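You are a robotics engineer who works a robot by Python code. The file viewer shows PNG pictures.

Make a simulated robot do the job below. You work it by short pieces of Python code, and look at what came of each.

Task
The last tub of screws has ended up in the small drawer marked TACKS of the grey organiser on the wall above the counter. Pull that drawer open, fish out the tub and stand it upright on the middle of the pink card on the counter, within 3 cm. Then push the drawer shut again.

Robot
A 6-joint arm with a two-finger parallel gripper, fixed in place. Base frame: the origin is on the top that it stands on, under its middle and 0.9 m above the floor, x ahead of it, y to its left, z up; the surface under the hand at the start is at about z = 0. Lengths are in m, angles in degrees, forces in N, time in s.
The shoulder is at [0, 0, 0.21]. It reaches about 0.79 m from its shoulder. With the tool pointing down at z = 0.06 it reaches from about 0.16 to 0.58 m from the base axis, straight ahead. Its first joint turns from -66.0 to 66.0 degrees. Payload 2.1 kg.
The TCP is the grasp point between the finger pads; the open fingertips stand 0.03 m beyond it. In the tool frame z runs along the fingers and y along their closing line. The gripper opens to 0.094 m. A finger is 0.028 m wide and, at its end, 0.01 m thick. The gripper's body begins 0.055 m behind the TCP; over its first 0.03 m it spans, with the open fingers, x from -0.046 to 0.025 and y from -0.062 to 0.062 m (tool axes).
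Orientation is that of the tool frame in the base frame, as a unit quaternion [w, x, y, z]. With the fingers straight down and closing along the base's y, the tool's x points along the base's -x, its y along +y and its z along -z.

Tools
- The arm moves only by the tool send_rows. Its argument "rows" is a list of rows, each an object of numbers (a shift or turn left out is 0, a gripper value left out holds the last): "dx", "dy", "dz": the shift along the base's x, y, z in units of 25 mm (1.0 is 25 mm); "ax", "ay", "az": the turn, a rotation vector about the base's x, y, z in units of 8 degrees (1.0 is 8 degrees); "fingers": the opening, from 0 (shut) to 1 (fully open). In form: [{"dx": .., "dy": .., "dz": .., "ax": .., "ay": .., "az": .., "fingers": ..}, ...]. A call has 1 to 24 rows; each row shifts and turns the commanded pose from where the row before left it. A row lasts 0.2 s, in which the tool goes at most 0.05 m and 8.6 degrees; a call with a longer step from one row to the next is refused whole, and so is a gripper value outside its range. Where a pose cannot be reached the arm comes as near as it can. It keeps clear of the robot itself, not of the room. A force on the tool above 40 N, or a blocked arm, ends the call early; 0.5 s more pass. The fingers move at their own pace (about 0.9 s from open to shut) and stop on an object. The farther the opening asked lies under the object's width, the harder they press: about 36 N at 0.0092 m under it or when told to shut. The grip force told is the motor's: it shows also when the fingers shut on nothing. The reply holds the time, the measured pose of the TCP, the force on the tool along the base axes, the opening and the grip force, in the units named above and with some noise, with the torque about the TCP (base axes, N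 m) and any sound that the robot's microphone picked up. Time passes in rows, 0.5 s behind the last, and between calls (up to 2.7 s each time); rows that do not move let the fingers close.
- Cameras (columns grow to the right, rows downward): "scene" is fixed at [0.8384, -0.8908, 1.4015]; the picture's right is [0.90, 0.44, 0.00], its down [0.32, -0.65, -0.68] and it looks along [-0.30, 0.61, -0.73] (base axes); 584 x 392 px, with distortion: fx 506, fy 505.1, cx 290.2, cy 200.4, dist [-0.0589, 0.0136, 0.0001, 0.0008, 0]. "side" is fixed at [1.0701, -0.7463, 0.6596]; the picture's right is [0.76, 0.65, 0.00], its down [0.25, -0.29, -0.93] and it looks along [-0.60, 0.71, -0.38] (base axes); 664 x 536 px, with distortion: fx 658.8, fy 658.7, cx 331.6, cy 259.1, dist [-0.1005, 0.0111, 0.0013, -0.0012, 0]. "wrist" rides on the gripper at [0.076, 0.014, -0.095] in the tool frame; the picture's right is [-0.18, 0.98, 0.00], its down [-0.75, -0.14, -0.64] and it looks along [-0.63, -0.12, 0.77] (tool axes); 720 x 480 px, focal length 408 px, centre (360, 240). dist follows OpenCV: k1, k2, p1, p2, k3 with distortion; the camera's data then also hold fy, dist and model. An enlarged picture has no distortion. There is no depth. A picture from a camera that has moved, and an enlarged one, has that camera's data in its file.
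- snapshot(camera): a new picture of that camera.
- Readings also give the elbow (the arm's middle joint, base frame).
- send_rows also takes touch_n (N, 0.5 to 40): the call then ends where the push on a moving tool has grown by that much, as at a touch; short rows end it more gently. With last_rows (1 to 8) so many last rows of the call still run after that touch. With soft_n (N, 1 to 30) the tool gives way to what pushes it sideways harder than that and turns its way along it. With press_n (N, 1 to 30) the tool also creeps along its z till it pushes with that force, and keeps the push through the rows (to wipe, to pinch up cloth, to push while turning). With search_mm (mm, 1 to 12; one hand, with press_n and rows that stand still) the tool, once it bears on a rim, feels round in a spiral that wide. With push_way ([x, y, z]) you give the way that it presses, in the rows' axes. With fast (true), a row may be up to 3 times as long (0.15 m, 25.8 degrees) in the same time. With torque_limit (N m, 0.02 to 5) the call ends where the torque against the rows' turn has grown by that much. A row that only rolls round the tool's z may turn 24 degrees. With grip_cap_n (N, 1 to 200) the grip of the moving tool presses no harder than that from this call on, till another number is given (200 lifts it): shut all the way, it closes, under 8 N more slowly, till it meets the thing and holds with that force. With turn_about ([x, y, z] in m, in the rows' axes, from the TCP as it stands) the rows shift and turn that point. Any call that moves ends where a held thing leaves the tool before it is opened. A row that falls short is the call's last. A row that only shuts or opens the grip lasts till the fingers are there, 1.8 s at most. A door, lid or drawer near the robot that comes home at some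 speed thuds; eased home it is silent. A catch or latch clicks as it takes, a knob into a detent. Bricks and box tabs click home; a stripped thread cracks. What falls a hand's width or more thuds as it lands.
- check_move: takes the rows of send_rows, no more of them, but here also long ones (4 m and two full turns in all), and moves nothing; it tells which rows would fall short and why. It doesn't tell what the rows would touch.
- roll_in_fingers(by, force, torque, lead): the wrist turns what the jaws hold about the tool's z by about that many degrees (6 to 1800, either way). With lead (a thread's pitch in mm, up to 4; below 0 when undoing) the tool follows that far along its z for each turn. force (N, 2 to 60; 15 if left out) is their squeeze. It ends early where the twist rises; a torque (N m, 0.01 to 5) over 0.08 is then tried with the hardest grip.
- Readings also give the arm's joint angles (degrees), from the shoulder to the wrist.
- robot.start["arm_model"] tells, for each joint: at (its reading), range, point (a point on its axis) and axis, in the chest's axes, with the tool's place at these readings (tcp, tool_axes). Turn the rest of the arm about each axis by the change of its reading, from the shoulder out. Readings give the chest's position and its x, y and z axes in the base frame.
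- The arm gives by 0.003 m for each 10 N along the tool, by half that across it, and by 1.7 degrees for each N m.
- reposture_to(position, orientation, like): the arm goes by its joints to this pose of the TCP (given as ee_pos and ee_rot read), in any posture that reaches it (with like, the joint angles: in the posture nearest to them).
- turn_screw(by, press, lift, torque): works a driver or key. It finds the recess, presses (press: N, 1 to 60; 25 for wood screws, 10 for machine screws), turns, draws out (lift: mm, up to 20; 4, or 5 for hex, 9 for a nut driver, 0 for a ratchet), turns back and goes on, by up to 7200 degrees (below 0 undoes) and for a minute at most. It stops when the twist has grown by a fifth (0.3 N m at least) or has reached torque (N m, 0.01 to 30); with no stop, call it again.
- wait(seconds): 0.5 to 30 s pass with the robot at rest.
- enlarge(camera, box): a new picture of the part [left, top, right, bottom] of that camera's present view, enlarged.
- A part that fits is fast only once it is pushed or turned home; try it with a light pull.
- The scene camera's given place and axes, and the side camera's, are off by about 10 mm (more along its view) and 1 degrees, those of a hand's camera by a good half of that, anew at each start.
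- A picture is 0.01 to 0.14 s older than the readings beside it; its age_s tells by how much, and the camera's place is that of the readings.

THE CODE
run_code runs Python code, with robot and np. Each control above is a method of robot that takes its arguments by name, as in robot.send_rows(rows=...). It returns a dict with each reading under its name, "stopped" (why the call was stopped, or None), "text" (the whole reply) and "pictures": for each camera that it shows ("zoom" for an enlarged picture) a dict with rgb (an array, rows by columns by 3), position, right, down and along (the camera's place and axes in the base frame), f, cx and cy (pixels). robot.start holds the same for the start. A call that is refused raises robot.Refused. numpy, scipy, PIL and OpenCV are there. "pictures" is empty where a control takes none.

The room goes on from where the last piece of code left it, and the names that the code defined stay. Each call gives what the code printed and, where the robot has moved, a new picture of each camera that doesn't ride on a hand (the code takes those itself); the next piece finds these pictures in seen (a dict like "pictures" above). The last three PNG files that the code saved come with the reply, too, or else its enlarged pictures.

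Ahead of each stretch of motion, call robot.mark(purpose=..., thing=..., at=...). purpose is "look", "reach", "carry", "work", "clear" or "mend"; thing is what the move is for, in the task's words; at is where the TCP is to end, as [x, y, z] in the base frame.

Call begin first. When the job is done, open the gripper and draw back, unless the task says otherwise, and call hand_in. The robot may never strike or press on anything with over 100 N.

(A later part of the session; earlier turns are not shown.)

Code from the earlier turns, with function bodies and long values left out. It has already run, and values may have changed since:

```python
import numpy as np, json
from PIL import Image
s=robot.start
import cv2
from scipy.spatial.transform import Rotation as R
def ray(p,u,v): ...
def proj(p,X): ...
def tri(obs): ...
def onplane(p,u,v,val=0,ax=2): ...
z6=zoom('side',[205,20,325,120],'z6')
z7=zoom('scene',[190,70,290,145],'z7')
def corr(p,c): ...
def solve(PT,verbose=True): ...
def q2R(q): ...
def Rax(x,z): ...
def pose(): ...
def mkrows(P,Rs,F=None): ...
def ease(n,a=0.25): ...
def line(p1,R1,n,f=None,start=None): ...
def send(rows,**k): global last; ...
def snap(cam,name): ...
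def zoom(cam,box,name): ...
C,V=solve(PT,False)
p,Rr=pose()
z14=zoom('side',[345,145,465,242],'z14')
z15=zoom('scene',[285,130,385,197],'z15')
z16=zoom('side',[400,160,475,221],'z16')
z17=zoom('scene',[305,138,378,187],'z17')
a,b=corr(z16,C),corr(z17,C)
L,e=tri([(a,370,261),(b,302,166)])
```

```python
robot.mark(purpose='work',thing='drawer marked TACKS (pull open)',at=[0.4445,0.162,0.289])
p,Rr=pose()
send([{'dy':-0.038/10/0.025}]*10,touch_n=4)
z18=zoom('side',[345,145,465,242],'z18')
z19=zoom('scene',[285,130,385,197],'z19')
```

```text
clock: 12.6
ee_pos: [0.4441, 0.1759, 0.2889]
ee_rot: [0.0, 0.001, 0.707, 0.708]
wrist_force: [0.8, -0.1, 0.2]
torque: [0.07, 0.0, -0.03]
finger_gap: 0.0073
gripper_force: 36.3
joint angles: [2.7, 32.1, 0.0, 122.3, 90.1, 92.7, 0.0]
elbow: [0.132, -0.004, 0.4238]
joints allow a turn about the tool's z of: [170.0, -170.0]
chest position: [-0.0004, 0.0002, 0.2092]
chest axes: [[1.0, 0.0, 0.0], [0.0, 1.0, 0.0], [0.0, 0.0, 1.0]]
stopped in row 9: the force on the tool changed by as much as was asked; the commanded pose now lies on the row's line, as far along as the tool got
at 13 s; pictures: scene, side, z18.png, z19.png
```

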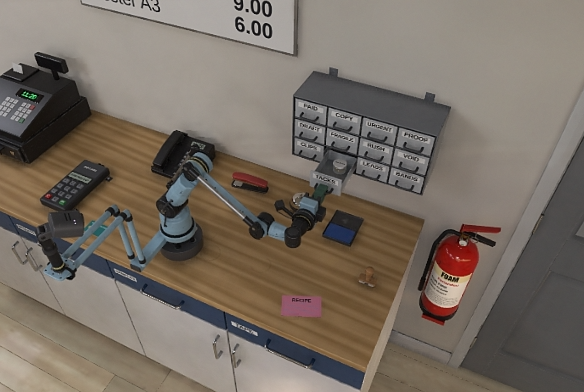

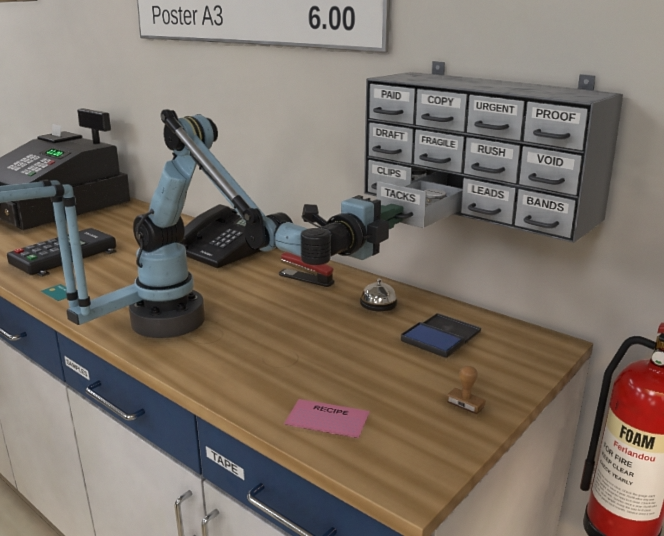

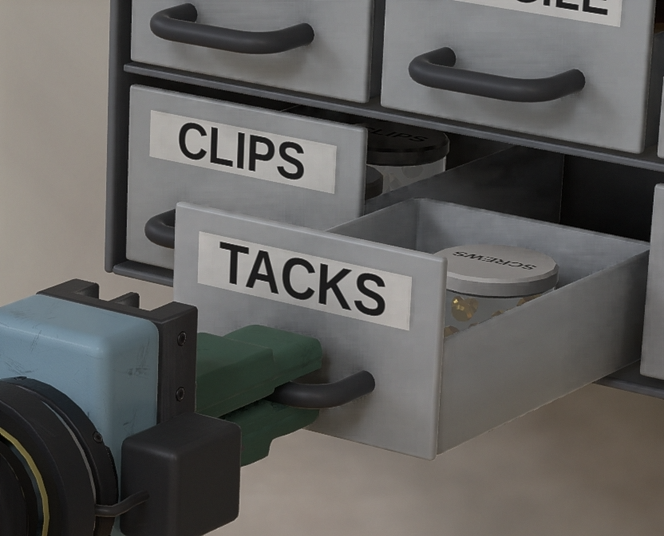

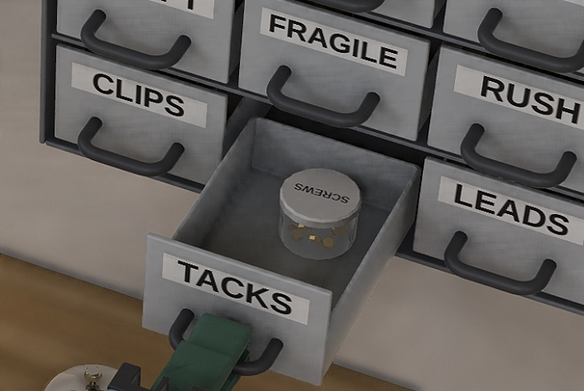

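```python
z20=zoom('side',[270,175,420,296],'z20')
z21=zoom('scene',[270,160,360,250],'z21')
z22=zoom('scene',[303,140,376,189],'z22')
a,b=corr(z18,C),corr(z19,C)
print('lid',tri([(a,495,261),(b,320,193)]))
print('front TL',tri([(a,176,202),(b,147,235)]))
print('front TR',tri([(a,443,258),(b,333,294)]))
print('back L',tri([(a,414,199),(b,255,118)]))
a,b=corr(z6,C),corr(z7,C)
P0=np.array([0.1448,0.1826,0.472]);R0=q2R(s['ee_rot'])
def tl(n,u,v):
    X,e=tri([(a,*u),(b,*v)]);print(n,R0.inv().apply(X-P0),e)
tl('box bottom near corner',(402,250),(312,197))
tl('box top near corner',(402,150),(310,146))
tl('box bottom far',(463,245),(333,173))
tl('box top far',(463,145),(332,122))
tl('rail bottom near',(299,269),(246,228))
tl('rail top left',(208,206),(171,175))
tl('blue top near',(296,122),(243,163))
tl('carriage bottom near',(263,304),(224,254))
tl('finger step',(262,431),(226,315))
```

```text
lid (array([0.4508, 0.3227, 0.2998]), [0.0004, 0.0004])
front TL (array([0.3924, 0.2116, 0.3346]), [0.0001, 0.0001])
front TR (array([0.4985, 0.2112, 0.3353]), [0.0005, 0.0005])
back L (array([0.3941, 0.3603, 0.3047]), [0.0008, 0.0008])
box bottom near corner [-0.0459 -0.0146 -0.0615] [0.0018, 0.0018]
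box top near corner [-0.0471 -0.0146 -0.0958] [0.0016, 0.0016]
box bottom far [-0.0449  0.0153 -0.0601] [0.0004, 0.0004]
box top far [-0.0468  0.0145 -0.0951] [0.0005, 0.0005]
rail bottom near [-0.0236 -0.0472 -0.0553] [0.0001, 0.0001]
rail top left [ 0.0248 -0.0448 -0.074 ] [0.0002, 0.0002]
blue top near [-0.0313 -0.0545 -0.1057] [0.001, 0.001]
carriage bottom near [-0.0162 -0.0594 -0.0435] [0.0007, 0.0007]
finger step [-0.0122 -0.0583  0.0016] [0.0002, 0.0002]
at 13 s; pictures: z20.png, z21.png, z22.png
```

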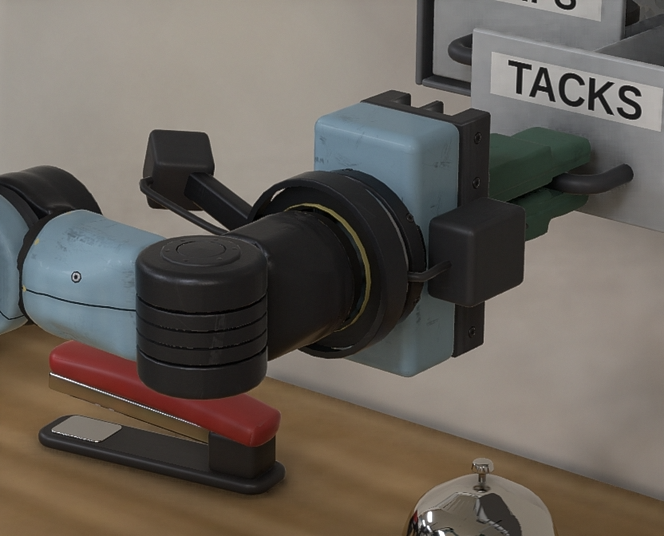

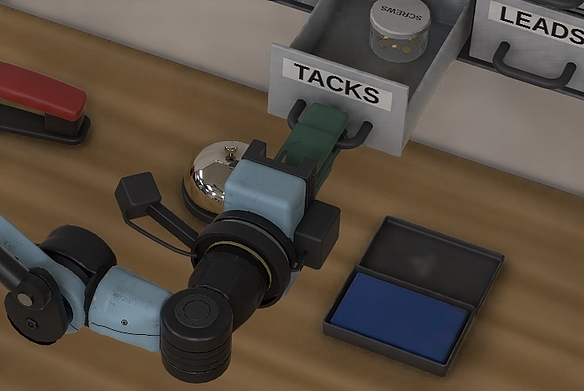

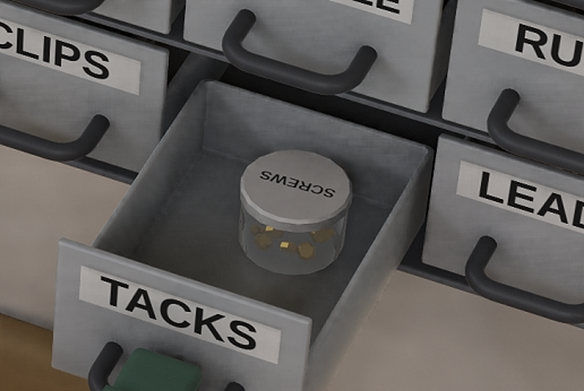

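```python
a,b=corr(z20,C),corr(z21,C)
P0,R0=pose()
tl('cam centre',(178,167),(138,194))
tl('cam corner',(208,133),(152,171))
tl('cam corner2',(153,130),(122,178))
tl('wrist top',(200,250),(195,310))
b=corr(z22,C)
print('lid',onplane(b,295,187,0.2998),'back R in',onplane(b,427,149,0.3045),'R wall inner',onplane(b,331,314,0.3045),'L inner',onplane(b,96,245,0.3045))
def boxpts(lo,hi,st=0.004):
    ax=[np.linspace(l,h,max(2,int(np.ceil((h-l)/st))+1)) for l,h in zip(lo,hi)]
    G=np.stack(np.meshgrid(*ax,indexing='ij'),-1).reshape(-1,3)
    return G[(np.isclose(G,lo)|np.isclose(G,hi)).any(1)]
def cyl(r,z0,z1,n=36,st=0.005):
    t=np.linspace(0,2*np.pi,n,endpoint=False)
    return np.array([[r*np.cos(u),r*np.sin(u),z] for u in t for z in np.linspace(z0,z1,max(2,int((z1-z0)/st)+1))])
Mc=np.array([[-0.18,0.98,0],[-0.75,-0.14,-0.64],[-0.63,-0.12,0.77]])
def hand(g):
    H={}
    def both(A): return np.r_[A,A*[1,-1,1]]
    H['tip']=both(boxpts([-.014,g/2,0],[.014,g/2+.010,.03]))
    H['fing']=both(boxpts([-.016,g/2,-.065],[.016,g/2+.015,.002]))
    H['body']=boxpts([-.026,-.05,-.105],[.026,.05,-.055],.005)
    H['box']=boxpts([-.047,-.016,-.096],[-.025,.016,-.06])
    H['ring']=cyl(.041,-.135,-.105); H['wr']=cyl(.032,-.23,-.135)
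    H['cam']=boxpts([-.013,-.013,-.026],[.013,.013,0.001])@Mc+[.076,.014,-.095]
    H['brk']=np.concatenate([boxpts([-.007]*3,[.007]*3,.007)+np.array([.08,.015,-.112])*(1-t)+t*np.array([.04,.007,-.13]) for t in np.linspace(0,1,6)])
    return H
def env(pull=0.126):
    E={'up':([.272,.335,.337],[.728,.5,.5]),'ll':([.272,.335,.26],[.387,.5,.337]),'lr':([.502,.335,.26],[.728,.5,.337])}
    for i in range(4):
        for j in range(3):
            x=.4445+(i-1)*.112;z=.2877+j*.0782;o=pull if (i,j)==(1,0) else 0
            E[f'h{i}{j}']=([x-.031,.308-o,z-.005],[x+.031,.337-o,z+.005])
    y=.3375-pull
    E['front']=([.392,y,.265],[.498,y+.004,.335])
    E['sl']=([.393,y,.265],[.3955,y+.15,.305]);E['sr']=([.4925,y,.265],[.495,y+.15,.305])
    E['back']=([.393,y+.149,.265],[.495,y+.152,.305]);E['floor']=([.393,y,.264],[.495,y+.15,.268])
    return E
def clear(H,p,Rr,E):
    lo=np.array([e[0] for e in E.values()]);hi=np.array([e[1] for e in E.values()]);N=list(E);out={}
    for k,A in H.items():
        X=(Rr.apply(A)+p)[:,None,:];q=np.maximum(lo-X,X-hi)
        d=(np.linalg.norm(np.maximum(q,0),axis=2)+np.minimum(q.max(2),0)).min(0)
        out[k]=(round(float(d.min())*1000,1),N[d.argmin()])
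    return out
def Rg(th,ps,up):
    t=np.radians(th);z=[0,np.sin(t),-np.cos(t)];x=np.array([0,np.cos(t),np.sin(t)])*up
    return R.from_euler('z',ps,degrees=True)*Rax(x,z)
def reach(p,Rr):
    w=p-Rr.apply([0,0,.196]);return np.hypot(np.hypot(w[0],w[1])-.1,w[2]-.2092)
T=np.array([.4510,.3227,.289])
H=hand(0.056);E=env()
for up in (1,-1):
  for ps in (0,-15,-30,-45,15):
    for th in (20,25,30,35,40,45,50,55):
        Rr=Rg(th,ps,up);p=T-Rr.apply([0,0,.019])
        c=clear(H,p,Rr,E);m=min((v[0],k,v[1]) for k,v in c.items() if k not in('tip','fing'))
        if m[0]>0: print(up,ps,th,m,c['tip'],c['fing'],round(reach(p,Rr),3),round(reach(p+[0,-.07,.08],Rr),3))
```

```text
cam centre [ 0.0837  0.0159 -0.1142] [0.0001, 0.0001]
cam corner [ 0.0801  0.0272 -0.1002] [0.0, 0.0]
cam corner2 [ 0.0943  0.0295 -0.117 ] [0.0003, 0.0003]
wrist top [-0.0001  0.0239 -0.1976] [0.0008, 0.0008]
lid [0.4512 0.3205 0.2998] back R in [0.493  0.3614 0.3045] R wall inner [0.4937 0.2509 0.3045] L inner [0.3941 0.2472 0.3045]
-1 0 35 (3.6, 'box', 'h11') (3.5, 'sr') (-1.0, 'sr') 0.469 0.499
-1 0 40 (7.0, 'box', 'h11') (3.5, 'sr') (-1.0, 'sr') 0.458 0.489
-1 0 45 (8.6, 'cam', 'h10') (3.3, 'floor') (-1.0, 'sr') 0.447 0.478
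-1 -15 40 (4.0, 'box', 'h11') (0.2, 'sr') (2.0, 'sr') 0.432 0.464
-1 -15 45 (7.2, 'box', 'h11') (0.2, 'sr') (2.3, 'sr') 0.418 0.45
-1 -15 50 (0.5, 'cam', 'h10') (0.3, 'sr') (2.3, 'sr') 0.404 0.437
-1 -30 45 (2.4, 'box', 'h11') (-0.2, 'sr') (-0.4, 'sl') 0.396 0.429
-1 -30 50 (0.9, 'body', 'front') (-0.1, 'sr') (-0.9, 'sl') 0.379 0.412
-1 15 35 (0.6, 'body', 'h11') (-1.0, 'sr') (-1.0, 'sr') 0.495 0.523
-1 15 40 (4.0, 'box', 'h11') (-1.1, 'sr') (-1.1, 'sr') 0.488 0.516
-1 15 45 (7.2, 'box', 'h11') (-1.2, 'sr') (-1.0, 'sr') 0.481 0.508
at 13 s; pictures: none, as the robot has not moved
```

```python
def hand(g):
    H={}
    def both(A): return np.r_[A,A*[1,-1,1]]
    H['tip']=both(boxpts([-.014,g/2,0],[.014,g/2+.010,.03]))
    H['fing']=both(boxpts([-.015,g/2,-.065],[.015,g/2+.014,.002]))
    H['body']=boxpts([-.026,-.05,-.105],[.026,.05,-.055],.005)
    H['box']=boxpts([-.047,-.016,-.096],[-.025,.016,-.06])
    H['ring']=cyl(.041,-.135,-.105); H['wr']=cyl(.032,-.23,-.135)
    H['cam']=boxpts([-.0125,-.0125,-.030],[.0125,.0125,-0.002])@Mc+[.076,.014,-.095]
    H['brk']=np.concatenate([boxpts([-.006]*3,[.006]*3,.006)+np.array([.08,.015,-.114])*(1-t)+t*np.array([.036,.007,-.128]) for t in np.linspace(0,1,6)])
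    return H
def overlay(z,H,p,Rr,name,keys):
    im=z['rgb'].copy();c=corr(z,C)
    for k in keys:
        U=np.array([proj(c,X) for X in Rr.apply(H[k])+p]).astype(np.int32)
        cv2.polylines(im,[cv2.convexHull(U)],True,(255,255,0),1)
    Image.fromarray(im).save(name)
overlay(z20,hand(.0073),*pose(),'o1.png',['cam','brk','box','body','ring'])
overlay(z21,hand(.0073),*pose(),'o2.png',['cam','brk','box','body','ring'])
H=hand(0.053)
for ps in (0,-7):
  for th in (40,43,46,49):
    for dz,dep in ((.289,.019),(.291,.019),(.291,.022)):
        Rr=Rg(th,ps,-1);p=np.array([.4507,.3220,dz])-Rr.apply([0,0,dep])
        c=clear(H,p,Rr,E);print(ps,th,dz,dep,{k:v for k,v in c.items() if k not in('wr','ring')})
```

```text
0 40 0.289 0.019 {'tip': (3.6, 'floor'), 'fing': (1.3, 'sr'), 'body': (13.6, 'h11'), 'box': (7.4, 'h11'), 'cam': (20.0, 'front'), 'brk': (25.6, 'front')}
0 40 0.291 0.019 {'tip': (5.3, 'sr'), 'fing': (1.3, 'sr'), 'body': (13.6, 'h11'), 'box': (8.8, 'h11'), 'cam': (20.4, 'front'), 'brk': (26.6, 'front')}
0 40 0.291 0.022 {'tip': (5.3, 'sr'), 'fing': (1.3, 'sr'), 'body': (15.6, 'h11'), 'box': (11.8, 'h11'), 'cam': (22.6, 'front'), 'brk': (29.4, 'front')}
0 43 0.289 0.019 {'tip': (3.4, 'floor'), 'fing': (1.3, 'sr'), 'body': (17.5, 'h11'), 'box': (9.7, 'h11'), 'cam': (14.3, 'h10'), 'brk': (24.6, 'front')}
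0 43 0.291 0.019 {'tip': (5.3, 'sr'), 'fing': (1.3, 'sr'), 'body': (17.5, 'h11'), 'box': (11.1, 'h11'), 'cam': (16.3, 'h10'), 'brk': (25.7, 'front')}
0 43 0.291 0.022 {'tip': (5.3, 'sr'), 'fing': (1.3, 'sr'), 'body': (19.5, 'h11'), 'box': (14.0, 'h11'), 'cam': (18.5, 'h10'), 'brk': (28.6, 'front')}
0 46 0.289 0.019 {'tip': (3.3, 'floor'), 'fing': (1.3, 'sr'), 'body': (14.9, 'front'), 'box': (12.2, 'h11'), 'cam': (7.1, 'h10'), 'brk': (24.3, 'front')}
0 46 0.291 0.019 {'tip': (5.3, 'floor'), 'fing': (1.3, 'sr'), 'body': (16.4, 'front'), 'box': (13.4, 'h11'), 'cam': (9.1, 'h10'), 'brk': (25.2, 'front')}
0 46 0.291 0.022 {'tip': (5.3, 'sr'), 'fing': (1.3, 'sr'), 'body': (16.3, 'front'), 'box': (16.4, 'h11'), 'cam': (11.2, 'h10'), 'brk': (27.9, 'front')}
0 49 0.289 0.019 {'tip': (3.2, 'floor'), 'fing': (1.3, 'sr'), 'body': (9.3, 'front'), 'box': (15.7, 'h11'), 'cam': (-0.2, 'h10'), 'brk': (19.2, 'h10')}
0 49 0.291 0.019 {'tip': (5.2, 'floor'), 'fing': (1.3, 'sr'), 'body': (10.7, 'front'), 'box': (16.5, 'h11'), 'cam': (1.8, 'h10'), 'brk': (20.7, 'h10')}
0 49 0.291 0.022 {'tip': (5.3, 'sr'), 'fing': (1.3, 'sr'), 'body': (10.9, 'front'), 'box': (19.5, 'h11'), 'cam': (4.1, 'h10'), 'brk': (23.7, 'h10')}
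-7 40 0.289 0.019 {'tip': (3.4, 'sr'), 'fing': (2.6, 'sr'), 'body': (9.2, 'h11'), 'box': (5.9, 'h11'), 'cam': (16.0, 'front'), 'brk': (22.7, 'front')}
-7 40 0.291 0.019 {'tip': (3.4, 'sr'), 'fing': (2.9, 'sr'), 'body': (9.2, 'h11'), 'box': (7.5, 'h11'), 'cam': (16.3, 'front'), 'brk': (23.7, 'front')}
-7 40 0.291 0.022 {'tip': (3.6, 'sr'), 'fing': (3.4, 'sr'), 'body': (11.2, 'h11'), 'box': (10.5, 'h11'), 'cam': (18.5, 'front'), 'brk': (26.6, 'front')}
-7 43 0.289 0.019 {'tip': (3.4, 'floor'), 'fing': (2.7, 'sr'), 'body': (13.0, 'h11'), 'box': (8.1, 'h11'), 'cam': (14.3, 'h10'), 'brk': (21.9, 'front')}
-7 43 0.291 0.019 {'tip': (3.4, 'sr'), 'fing': (2.9, 'sr'), 'body': (13.0, 'h11'), 'box': (9.6, 'h11'), 'cam': (16.3, 'h10'), 'brk': (23.1, 'front')}
-7 43 0.291 0.022 {'tip': (3.7, 'sr'), 'fing': (3.3, 'sr'), 'body': (15.1, 'h11'), 'box': (12.6, 'h11'), 'cam': (18.5, 'h10'), 'brk': (25.9, 'front')}
-7 46 0.289 0.019 {'tip': (3.3, 'floor'), 'fing': (2.7, 'sr'), 'body': (11.2, 'front'), 'box': (10.5, 'h11'), 'cam': (7.1, 'h10'), 'brk': (21.6, 'front')}
-7 46 0.291 0.019 {'tip': (3.4, 'sr'), 'fing': (2.8, 'sr'), 'body': (12.6, 'front'), 'box': (11.9, 'h11'), 'cam': (9.1, 'h10'), 'brk': (22.2, 'front')}
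-7 46 0.291 0.022 {'tip': (3.7, 'sr'), 'fing': (3.4, 'sr'), 'body': (12.6, 'front'), 'box': (14.9, 'h11'), 'cam': (11.1, 'h10'), 'brk': (25.0, 'front')}
-7 49 0.289 0.019 {'tip': (3.2, 'floor'), 'fing': (2.7, 'sr'), 'body': (6.2, 'front'), 'box': (13.7, 'h11'), 'cam': (-0.2, 'h10'), 'brk': (17.2, 'h10')}
-7 49 0.291 0.019 {'tip': (3.4, 'sr'), 'fing': (2.9, 'sr'), 'body': (7.2, 'front'), 'box': (14.6, 'h11'), 'cam': (1.8, 'h10'), 'brk': (18.9, 'h10')}
-7 49 0.291 0.022 {'tip': (3.7, 'sr'), 'fing': (3.4, 'sr'), 'body': (7.4, 'front'), 'box': (17.6, 'h11'), 'cam': (3.7, 'h10'), 'brk': (21.7, 'h10')}
at 13 s; pictures: o1.png, o2.png
```

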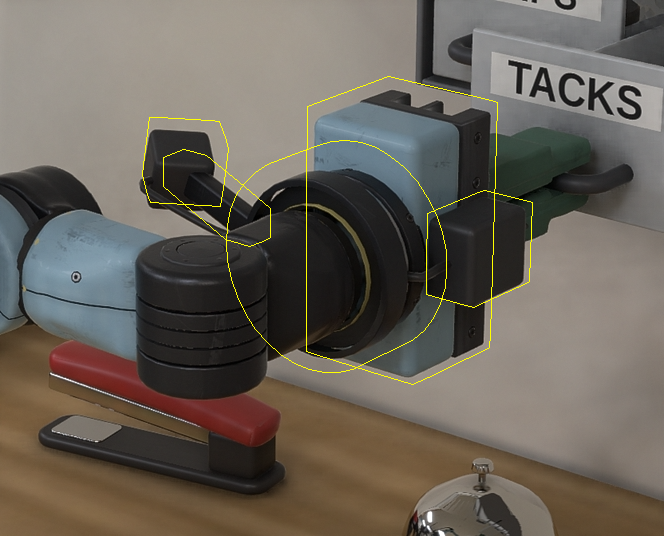

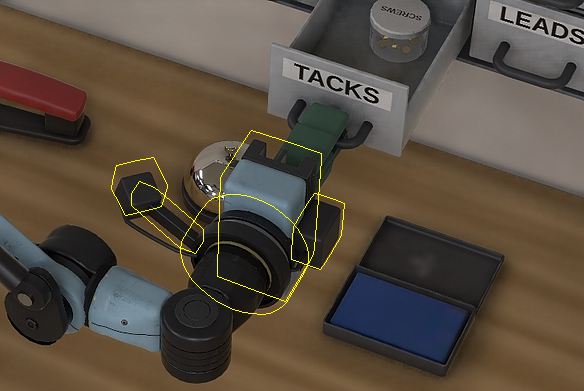

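```python
from scipy.interpolate import BSpline
def bsp(ctrl,n,a=0.22):
    ctrl=np.array(ctrl,float);m=len(ctrl);k=min(3,m-1)
    t=np.r_[[0]*k,np.linspace(0,1,m-k+1),[1]*k];B=BSpline(t,ctrl,k)
    u=np.linspace(0,1,1000);Q=B(u);L=np.r_[0,np.cumsum(np.linalg.norm(np.diff(Q,axis=0),axis=1))]
    return B(np.interp(ease(n,a)*L[-1],L,u))
def curve(ctrl,R0,R1,n,w=0.3,a=0.22):
    c=np.array(ctrl,float);c[:,3]*=w;Q=bsp(c,n,a);rv=(R1*R0.inv()).as_rotvec()
    return [q[:3] for q in Q],[R.from_rotvec(rv*q[3]/w)*R0 for q in Q]
def audit(P,Rs,H,E):
    for i,(p,r) in enumerate(zip(P,Rs)):
        c=clear(H,p,r,E);m=sorted((v[0],k,v[1]) for k,v in c.items())[:2]
        print(i,p,m,round(reach(p,r),3),(round(np.linalg.norm(p-P[i-1])*1000),round(np.degrees((r*Rs[i-1].inv()).magnitude()),1)) if i else '')
RG=Rg(42,-5,-1);zt=RG.apply([0,0,1])
PG=np.array([.4507,.3220,.2905])-0.020*zt
PRE=PG-0.065*zt
p0,R0=pose()
ctrl=[[*p0,0],[p0[0],.150,p0[2],0],[p0[0],.122,p0[2],0.02],[.443,.115,.35,.45],[.442,.16,.402,.9],[*(PG-.115*zt),1],[*PRE,1]]
P,Rs=curve(ctrl,R0,RG,23,w=0.25,a=0.15)
audit(P,Rs,hand(.053),E)
rows=mkrows(P,Rs)
print(robot.check_move(rows=rows+mkrows([PRE,PG],[RG,RG]))['text'])
```

```text
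0 [0.4441 0.1759 0.2889] [(5.6, 'tip', 'front'), (20.7, 'fing', 'h10')] 0.353 
1 [0.4441 0.1729 0.2889] [(8.6, 'tip', 'front'), (21.4, 'fing', 'h10')] 0.353 (3, np.float64(0.0))
2 [0.4441 0.1641 0.2889] [(17.4, 'tip', 'front'), (25.7, 'fing', 'h10')] 0.354 (9, np.float64(0.1))
3 [0.4441 0.1495 0.2896] [(19.7, 'tip', 'h10'), (36.2, 'fing', 'h10')] 0.357 (15, np.float64(0.8))
4 [0.444  0.1331 0.2944] [(24.4, 'tip', 'h10'), (49.3, 'fing', 'h10')] 0.365 (17, np.float64(4.0))
5 [0.4438 0.1252 0.3031] [(28.6, 'tip', 'h10'), (55.8, 'fing', 'h10')] 0.378 (12, np.float64(6.5))
6 [0.4437 0.1216 0.3127] [(32.2, 'tip', 'h10'), (59.6, 'fing', 'h10')] 0.39 (10, np.float64(6.9))
7 [0.4435 0.1202 0.3225] [(34.4, 'tip', 'h10'), (62.0, 'fing', 'h10')] 0.401 (10, np.float64(7.0))
8 [0.4433 0.1203 0.3322] [(36.7, 'tip', 'h10'), (64.2, 'fing', 'h10')] 0.412 (10, np.float64(7.0))
9 [0.4431 0.1218 0.3417] [(39.1, 'tip', 'h10'), (66.3, 'fing', 'h10')] 0.423 (10, np.float64(7.0))
10 [0.443  0.1246 0.351 ] [(42.7, 'tip', 'h10'), (69.4, 'fing', 'h10')] 0.433 (10, np.float64(7.0))
11 [0.4428 0.1287 0.3599] [(45.7, 'tip', 'h10'), (72.5, 'fing', 'h10')] 0.441 (10, np.float64(7.0))
12 [0.4427 0.1344 0.3683] [(47.9, 'tip', 'h10'), (74.8, 'fing', 'h10')] 0.449 (10, np.float64(6.9))
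13 [0.4425 0.1417 0.376 ] [(48.3, 'tip', 'front'), (75.5, 'fing', 'front')] 0.456 (11, np.float64(6.8))
14 [0.4424 0.1509 0.3828] [(44.2, 'tip', 'front'), (71.8, 'fing', 'front')] 0.462 (11, np.float64(6.6))
15 [0.4424 0.1625 0.3882] [(40.1, 'tip', 'front'), (67.9, 'fing', 'front')] 0.467 (13, np.float64(6.2))
16 [0.4424 0.1766 0.3917] [(33.6, 'tip', 'front'), (61.5, 'fing', 'front')] 0.47 (15, np.float64(5.6))
17 [0.4425 0.1931 0.3924] [(25.0, 'tip', 'front'), (52.2, 'fing', 'front')] 0.471 (17, np.float64(4.6))
18 [0.4429 0.211  0.3894] [(20.8, 'tip', 'front'), (42.5, 'fing', 'front')] 0.471 (18, np.float64(3.6))
19 [0.4435 0.2291 0.3824] [(24.8, 'tip', 'front'), (34.6, 'fing', 'front')] 0.469 (19, np.float64(2.4))
20 [0.4443 0.246  0.3717] [(28.5, 'tip', 'h11'), (30.1, 'fing', 'front')] 0.465 (20, np.float64(1.3))
21 [0.4451 0.2571 0.3621] [(20.9, 'tip', 'h11'), (31.5, 'fing', 'front')] 0.461 (15, np.float64(0.4))
22 [0.4456 0.2634 0.3558] [(20.4, 'tip', 'h11'), (29.2, 'fing', 'h11')] 0.459 (9, np.float64(0.1))
23 [0.4457 0.2653 0.3537] [(19.5, 'tip', 'sr'), (27.2, 'fing', 'h11')] 0.458 (3, np.float64(0.0))
every row is in reach
at 13 s; pictures: scene, side
```

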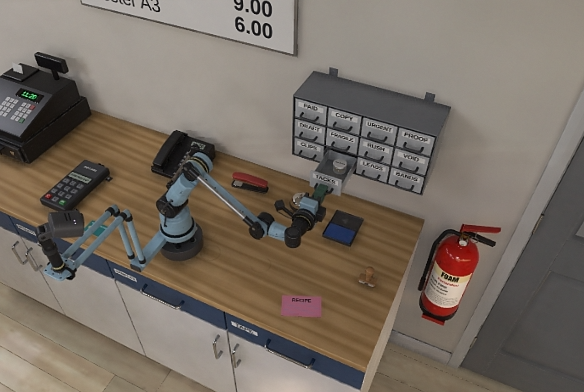

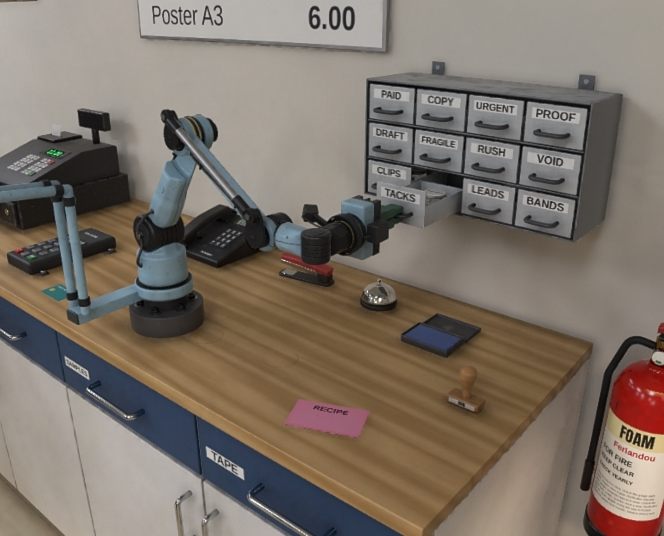

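```python
robot.mark(purpose='clear',thing='handle of the drawer marked TACKS',at=[float(v) for v in p0])
send([{'fingers':0.565}])
robot.mark(purpose='reach',thing='tub of screws',at=[float(v) for v in PG])
send(rows)
w4=snap('wrist','w4')
z23=zoom('side',[345,125,485,238],'z23')
z24=zoom('scene',[285,125,395,199],'z24')
```

```text
clock: 13.6
ee_pos: [0.4445, 0.1743, 0.2878]
ee_rot: [0.0, 0.001, 0.707, 0.708]
wrist_force: [0.4, 0.1, -0.4]
mean force: [0.17, 0.19, 0.91]
torque: [-0.02, -0.01, 0.03]
finger_gap: 0.0529
gripper_force: 0.0
joint angles: [2.7, 32.3, 0.0, 122.5, 90.1, 92.7, 0.0]
elbow: [0.1368, -0.0078, 0.4211]
joints allow a turn about the tool's z of: [170.0, -170.0]
chest position: [-0.0004, 0.0002, 0.2092]
chest axes: [[1.0, 0.0, 0.0], [0.0, 1.0, 0.0], [0.0, 0.0, 1.0]]
clock: 18.4
ee_pos: [0.4458, 0.2656, 0.3515]
ee_rot: [0.267, -0.63, 0.689, 0.241]
wrist_force: [0.2, 0.1, 0.2]
torque: [0.04, -0.03, -0.01]
finger_gap: 0.0529
gripper_force: 0.0
joint angles: [-17.3, 26.5, 0.0, 75.4, 39.9, 75.1, -73.2]
elbow: [0.1053, 0.0342, 0.4349]
joints allow a turn about the tool's z of: [240.0, -100.0]
chest position: [-0.0004, 0.0002, 0.2092]
chest axes: [[1.0, 0.0, 0.0], [0.0, 1.0, 0.0], [0.0, 0.0, 1.0]]
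at 18 s; pictures: scene, side, w4.png, z23.png, z24.png
```

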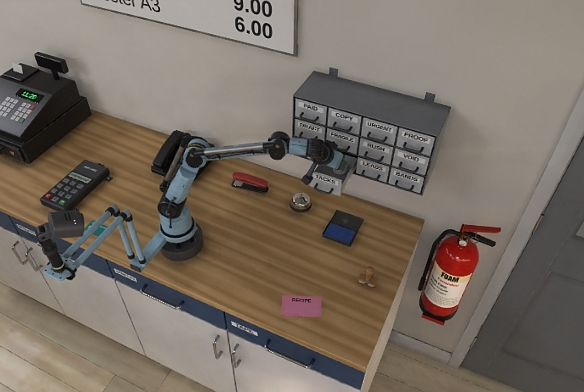

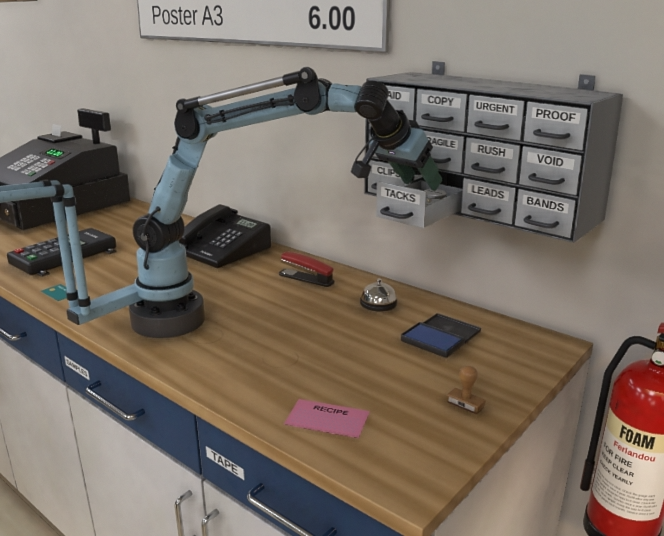

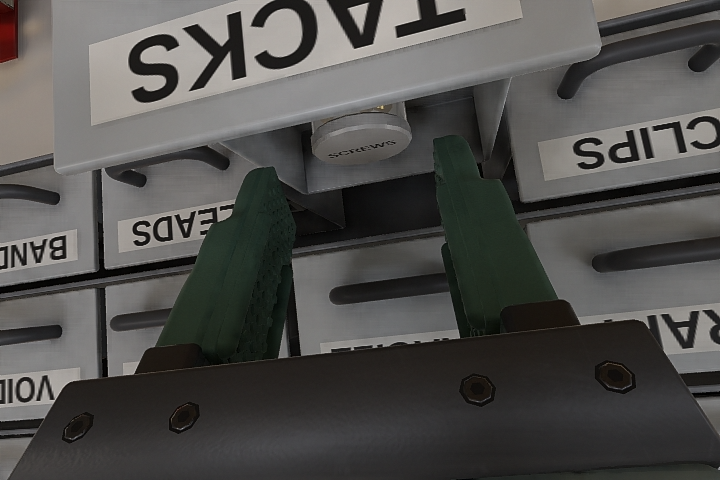

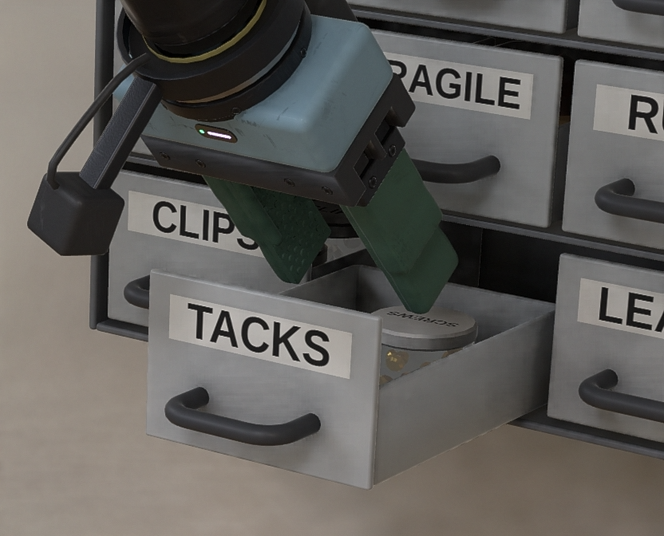

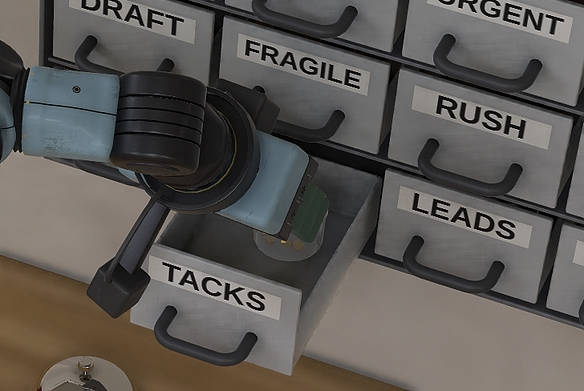

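```python
z25=zoom('wrist',[230,70,500,250],'z25')
p,Rr=pose()
c=corr(z25,C);im=z25['rgb'].copy()
for t in np.linspace(0,2*np.pi,40):
    u=proj(c,[.451+.0222*np.cos(t),.322+.0222*np.sin(t),.2998]);cv2.circle(im,tuple(np.round(u).astype(int)),1,(255,255,0),-1)
for sy in (1,-1):
    for sx in (1,-1):
        u=proj(c,p+Rr.apply([sx*.014,sy*.0265,.03]));cv2.circle(im,tuple(np.round(u).astype(int)),2,(255,0,0),-1)
for X in ([.493,.361,.3045],[.3945,.361,.3045],[.493,.30,.3045],[.3945,.30,.3045]):
    u=proj(c,X);cv2.circle(im,tuple(np.round(u).astype(int)),2,(0,255,255),-1)
Image.fromarray(im).save('o3.png')
print(tri([(corr(w4,C),362,147),(corr(z23,C),423,319),(corr(z22,C),295,187)]))
print(onplane(corr(w4,C),362,147,.322,1), z25['position'],w4['position'])
```

```text
(array([0.4525, 0.3192, 0.3016]), [0.0005, 0.0007, 0.0009])
[0.4531 0.322  0.301 ] [0.4206 0.147  0.3708] [0.4206 0.147  0.3708]
at 18 s; pictures: z25.png, o3.png
```

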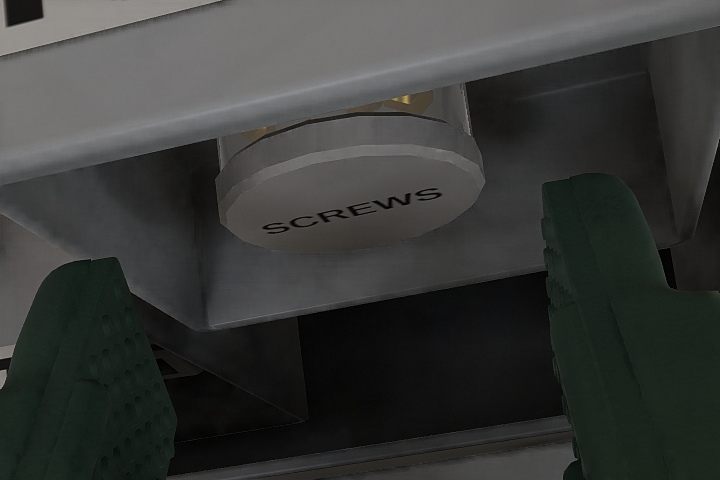

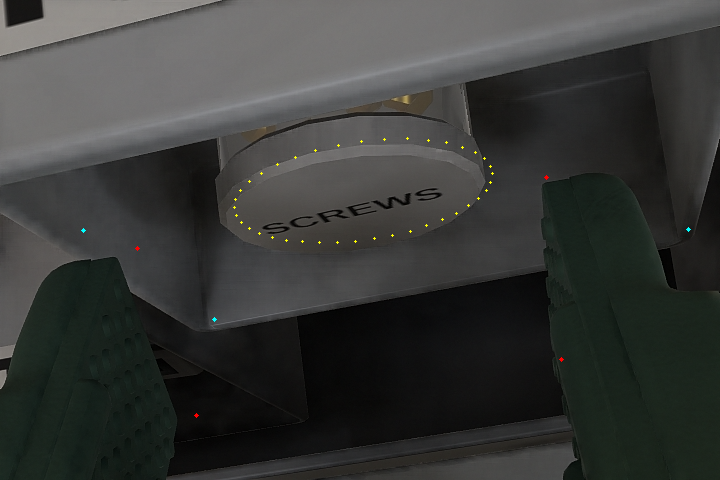

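```python
PG=np.array([.4512,.3215,.2908])-0.020*zt
robot.mark(purpose='reach',thing='tub of screws',at=[float(v) for v in PG])
pc=np.array(w4['position'])-Rr.apply([.076,.014,-.095]);print(pc)
st=np.array([.4457,.2650,.3524])
r=send(line(PG,RG,8,start=(st,RG)),touch_n=5)
if not r['stopped']:
    send([{'fingers':0.0}],grip_cap_n=22)
w5=snap('wrist','w5')
z26=zoom('side',[345,125,485,238],'z26')
z27=zoom('scene',[285,125,395,199],'z27')
```

```text
[0.4455 0.2653 0.3514]
clock: 21.5
ee_pos: [0.449, 0.308, 0.3047]
ee_rot: [0.266, -0.63, 0.689, 0.241]
wrist_force: [-0.4, 0.3, -0.4]
torque: [0.0, 0.02, -0.03]
finger_gap: 0.0529
gripper_force: 0.1
joint angles: [-22.0, 29.4, 0.0, 84.8, 38.8, 72.1, -69.4]
elbow: [0.1125, 0.0451, 0.4287]
joints allow a turn about the tool's z of: [240.0, -100.0]
chest position: [-0.0004, 0.0002, 0.2092]
chest axes: [[1.0, 0.0, 0.0], [0.0, 1.0, 0.0], [0.0, 0.0, 1.0]]
clock: 22.7
ee_pos: [0.449, 0.308, 0.3046]
ee_rot: [0.266, -0.63, 0.689, 0.241]
wrist_force: [0.2, 0.9, -0.3]
mean force: [-0.07, -0.09, 0.15]
torque: [0.01, 0.01, -0.01]
finger_gap: 0.0446
gripper_force: 21.0
joint angles: [-22.0, 29.5, 0.0, 84.8, 38.8, 72.1, -69.4]
elbow: [0.1125, 0.0451, 0.4287]
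joints allow a turn about the tool's z of: [240.0, -100.0]
chest position: [-0.0004, 0.0002, 0.2092]
chest axes: [[1.0, 0.0, 0.0], [0.0, 1.0, 0.0], [0.0, 0.0, 1.0]]
at 23 s; pictures: scene, side, w5.png, z26.png, z27.png
```

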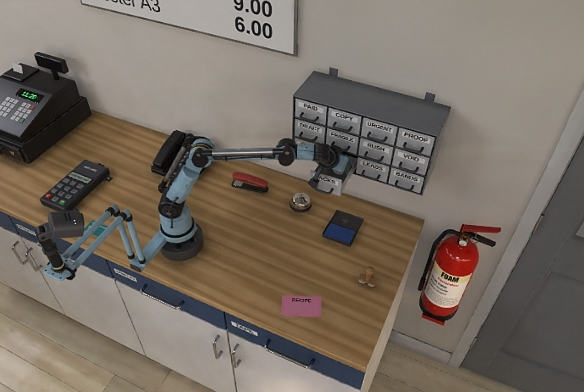

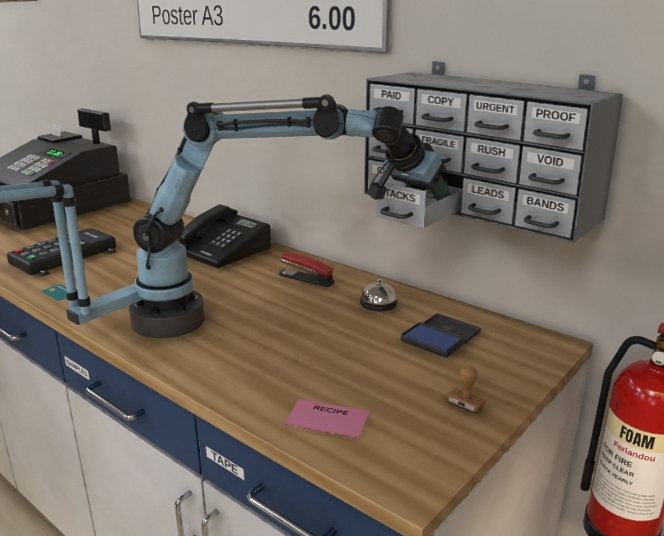

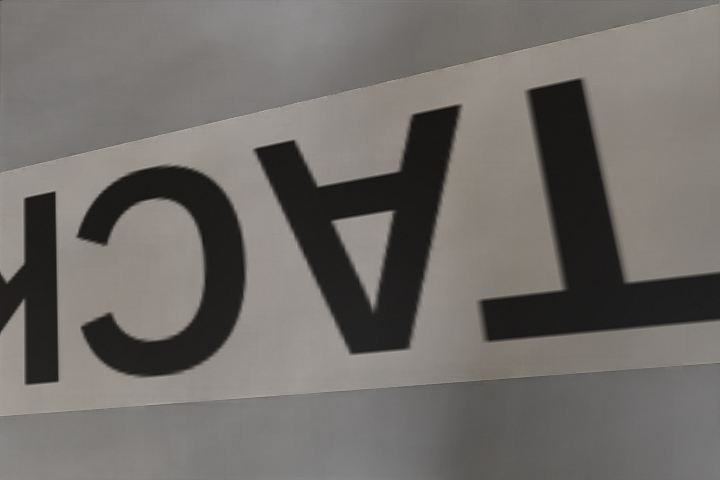

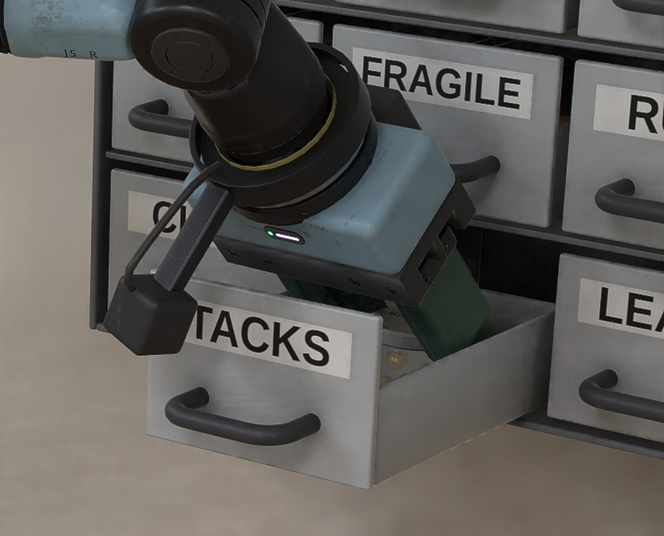

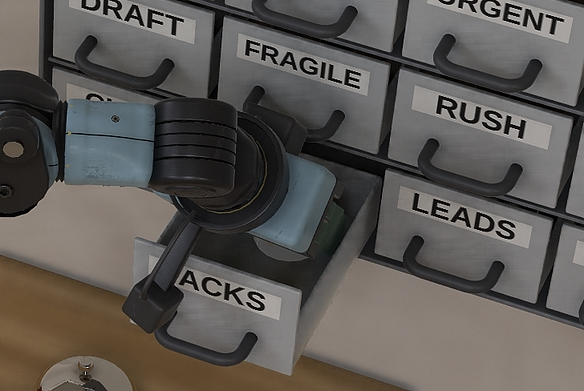

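```python
p0,R0=pose()
H=hand(.0446)
H['tub']=R0.inv().apply(cyl(.0232,.268,.3005)+[.4502,.3215,0]-p0)
off=np.array([.4502,.3215,.268])-p0;print(off)
card=np.array([np.mean([V[k] for k in('a1','a3','a5','a7')]),np.mean([V[k] for k in('a2','a4','a6','a8')]),0.0005]);print(card)
PP=card-off
ctrl=[[*p0,0],[*(p0-.04*zt+[0,0,.002]),0],[*(p0-.10*zt+[0,0,.003]),0],[.443,.205,.404,0],[.450,.11,.396,0],[.475,.0,.27,0],[PP[0],PP[1],.14,0],[PP[0],PP[1],PP[2]+.018,0]]
P,Rs=curve(ctrl,R0,R0,24,a=0.33)
audit(P,Rs,H,E)
rows=mkrows(P,Rs)
print(robot.check_move(rows=rows)['text'])
```

```text
[ 0.0012  0.0135 -0.0366]
[ 0.4911 -0.0485  0.0005]
0 [0.449  0.308  0.3046] [(0.0, 'tub', 'floor'), (4.8, 'tip', 'floor')] 0.443 
1 [0.4489 0.3064 0.3065] [(1.9, 'tub', 'floor'), (6.7, 'tip', 'floor')] 0.443 (2, np.float64(0.0))
2 [0.4485 0.3017 0.312 ] [(7.4, 'tub', 'floor'), (8.3, 'fing', 'sr')] 0.444 (7, np.float64(0.0))
3 [0.4478 0.2938 0.3213] [(10.1, 'tip', 'sr'), (10.6, 'fing', 'sr')] 0.447 (12, np.float64(0.0))
4 [0.4468 0.2827 0.3342] [(12.3, 'tip', 'sr'), (17.0, 'tub', 'up')] 0.451 (17, np.float64(0.0))
5 [0.4456 0.2682 0.3506] [(14.7, 'tub', 'h11'), (19.7, 'tip', 'sr')] 0.456 (22, np.float64(0.0))
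6 [0.4443 0.2496 0.37  ] [(21.7, 'tub', 'h11'), (25.4, 'tip', 'h11')] 0.464 (27, np.float64(0.0))
7 [0.4433 0.2251 0.3899] [(18.3, 'tub', 'front'), (28.5, 'tip', 'front')] 0.472 (32, np.float64(0.0))
8 [0.4445 0.1901 0.3994] [(27.8, 'tub', 'front'), (33.8, 'tip', 'front')] 0.475 (36, np.float64(0.0))
9 [0.4474 0.1519 0.396 ] [(33.4, 'tub', 'front'), (53.2, 'tip', 'front')] 0.472 (38, np.float64(0.0))
10 [0.4517 0.1164 0.3817] [(59.3, 'tub', 'front'), (70.4, 'tip', 'front')] 0.465 (39, np.float64(0.0))
11 [0.4568 0.0853 0.3594] [(67.1, 'tub', 'h10'), (83.1, 'tip', 'h10')] 0.456 (39, np.float64(0.0))
12 [0.4622 0.0581 0.3326] [(87.2, 'tub', 'h10'), (94.5, 'tip', 'h10')] 0.446 (39, np.float64(0.0))
13 [0.4675 0.0337 0.3031] [(111.6, 'tub', 'h10'), (115.0, 'tip', 'h10')] 0.437 (39, np.float64(0.0))
14 [0.4725 0.0115 0.2719] [(134.6, 'tub', 'h10'), (139.2, 'tip', 'h10')] 0.429 (39, np.float64(0.0))
15 [ 0.4773 -0.0088  0.2394] [(161.2, 'tub', 'h10'), (167.3, 'tip', 'h10')] 0.424 (39, np.float64(0.0))
16 [ 0.4815 -0.0268  0.2055] [(190.5, 'tub', 'h10'), (197.3, 'tip', 'h10')] 0.42 (39, np.float64(0.0))
17 [ 0.4849 -0.041   0.172 ] [(219.1, 'tub', 'h10'), (226.5, 'tip', 'h10')] 0.417 (37, np.float64(0.0))
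18 [ 0.4872 -0.0506  0.1419] [(244.0, 'tub', 'h10'), (245.2, 'box', 'h10')] 0.416 (32, np.float64(0.0))
19 [ 0.4886 -0.0565  0.1157] [(258.8, 'box', 'h10'), (265.0, 'tub', 'h10')] 0.415 (27, np.float64(0.0))
20 [ 0.4894 -0.0598  0.094 ] [(270.2, 'box', 'h10'), (281.8, 'tub', 'h10')] 0.415 (22, np.float64(0.0))
21 [ 0.4898 -0.0613  0.077 ] [(279.1, 'box', 'h10'), (294.8, 'tub', 'h10')] 0.415 (17, np.float64(0.0))
22 [ 0.4899 -0.0619  0.0649] [(285.4, 'box', 'h10'), (302.4, 'body', 'h10')] 0.415 (12, np.float64(0.0))
23 [ 0.4899 -0.062   0.0575] [(289.2, 'box', 'h10'), (306.5, 'body', 'h10')] 0.415 (7, np.float64(0.0))
24 [ 0.4899 -0.062   0.0551] [(290.5, 'box', 'h10'), (307.8, 'body', 'h10')] 0.415 (2, np.float64(0.0))
every row is in reach
at 23 s; pictures: scene, side
```

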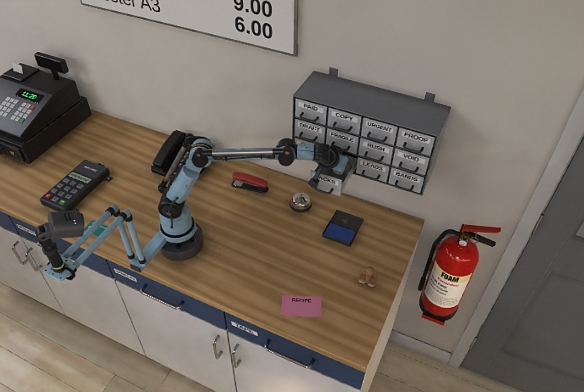

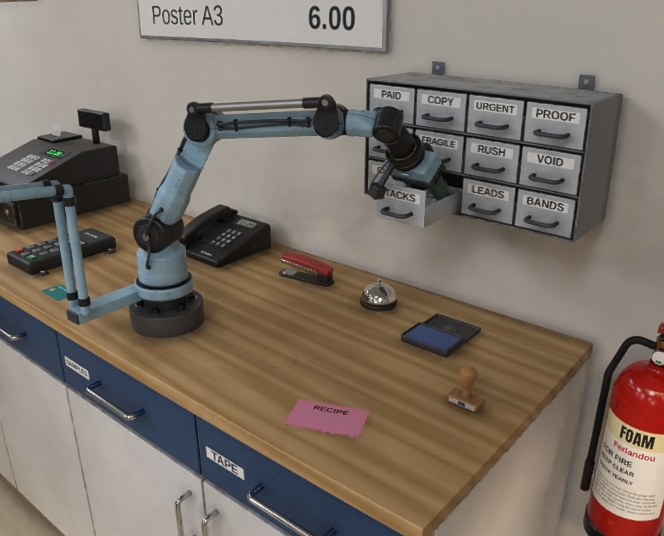

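```python
ctrl[2]=[*(p0-.105*zt+[0,0,.003]),0];ctrl[3]=[.443,.208,.412,0];ctrl[4]=[.450,.11,.402,0]
P,Rs=curve(ctrl,R0,R0,24,a=0.42)
audit(P[:14],Rs[:14],H,E)
rows=mkrows(P,Rs)
t=robot.check_move(rows=rows)['text'];print(t)
if 'every row' in t:
    robot.mark(purpose='carry',thing='tub of screws to the middle of the pink card',at=[float(v) for v in PP])
    send(rows)
    w6=snap('wrist','w6')
    z28=zoom('side',[260,340,400,453],'z28')
    z29=zoom('scene',[255,265,345,325],'z29')
```

```text
0 [0.449  0.308  0.3046] [(0.0, 'tub', 'floor'), (4.8, 'tip', 'floor')] 0.443 
1 [0.4489 0.3066 0.3063] [(1.7, 'tub', 'floor'), (6.6, 'tip', 'floor')] 0.443 (2, np.float64(0.0))
2 [0.4485 0.3022 0.3115] [(6.9, 'tub', 'floor'), (8.2, 'fing', 'sr')] 0.444 (7, np.float64(0.0))
3 [0.4479 0.295  0.32  ] [(9.9, 'tip', 'sr'), (10.0, 'fing', 'sr')] 0.446 (11, np.float64(0.0))
4 [0.447  0.2848 0.3319] [(11.9, 'tip', 'sr'), (16.3, 'tub', 'up')] 0.45 (16, np.float64(0.0))
5 [0.4459 0.2715 0.3471] [(17.2, 'tip', 'sr'), (17.9, 'tub', 'h11')] 0.455 (20, np.float64(0.0))
6 [0.4446 0.2551 0.3655] [(16.2, 'tub', 'h11'), (21.3, 'tip', 'h11')] 0.462 (25, np.float64(0.0))
7 [0.4434 0.235  0.3867] [(18.0, 'tub', 'front'), (33.0, 'tip', 'front')] 0.472 (29, np.float64(0.0))
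8 [0.4436 0.2066 0.404 ] [(32.4, 'tub', 'front'), (37.4, 'tip', 'front')] 0.48 (33, np.float64(0.0))
9 [0.446  0.1688 0.4058] [(34.7, 'tub', 'front'), (49.3, 'tip', 'front')] 0.479 (38, np.float64(0.0))
10 [0.4502 0.1284 0.3935] [(51.3, 'tub', 'front'), (67.5, 'tip', 'front')] 0.472 (42, np.float64(0.0))
11 [0.4558 0.0911 0.3687] [(67.0, 'tub', 'h10'), (85.4, 'tip', 'h10')] 0.461 (45, np.float64(0.0))
12 [0.4619 0.0593 0.337 ] [(86.3, 'tub', 'h10'), (94.7, 'tip', 'h10')] 0.448 (45, np.float64(0.0))
13 [0.468  0.0314 0.302 ] [(113.9, 'tub', 'h10'), (117.3, 'tip', 'h10')] 0.437 (45, np.float64(0.0))
every row is in reach
clock: 27.8
ee_pos: [0.4904, -0.0616, 0.056]
ee_rot: [0.266, -0.63, 0.689, 0.241]
wrist_force: [-0.3, 0.2, -0.7]
torque: [-0.02, -0.02, 0.0]
finger_gap: 0.0443
gripper_force: 20.9
joint angles: [21.9, 57.5, 0.0, 124.9, 40.9, 101.1, -102.8]
elbow: [0.1924, -0.0781, 0.3448]
joints allow a turn about the tool's z of: [270.0, -70.0]
chest position: [-0.0004, 0.0002, 0.2092]
chest axes: [[1.0, 0.0, 0.0], [0.0, 1.0, 0.0], [0.0, 0.0, 1.0]]
at 28 s; pictures: scene, side, w6.png, z28.png, z29.png
```

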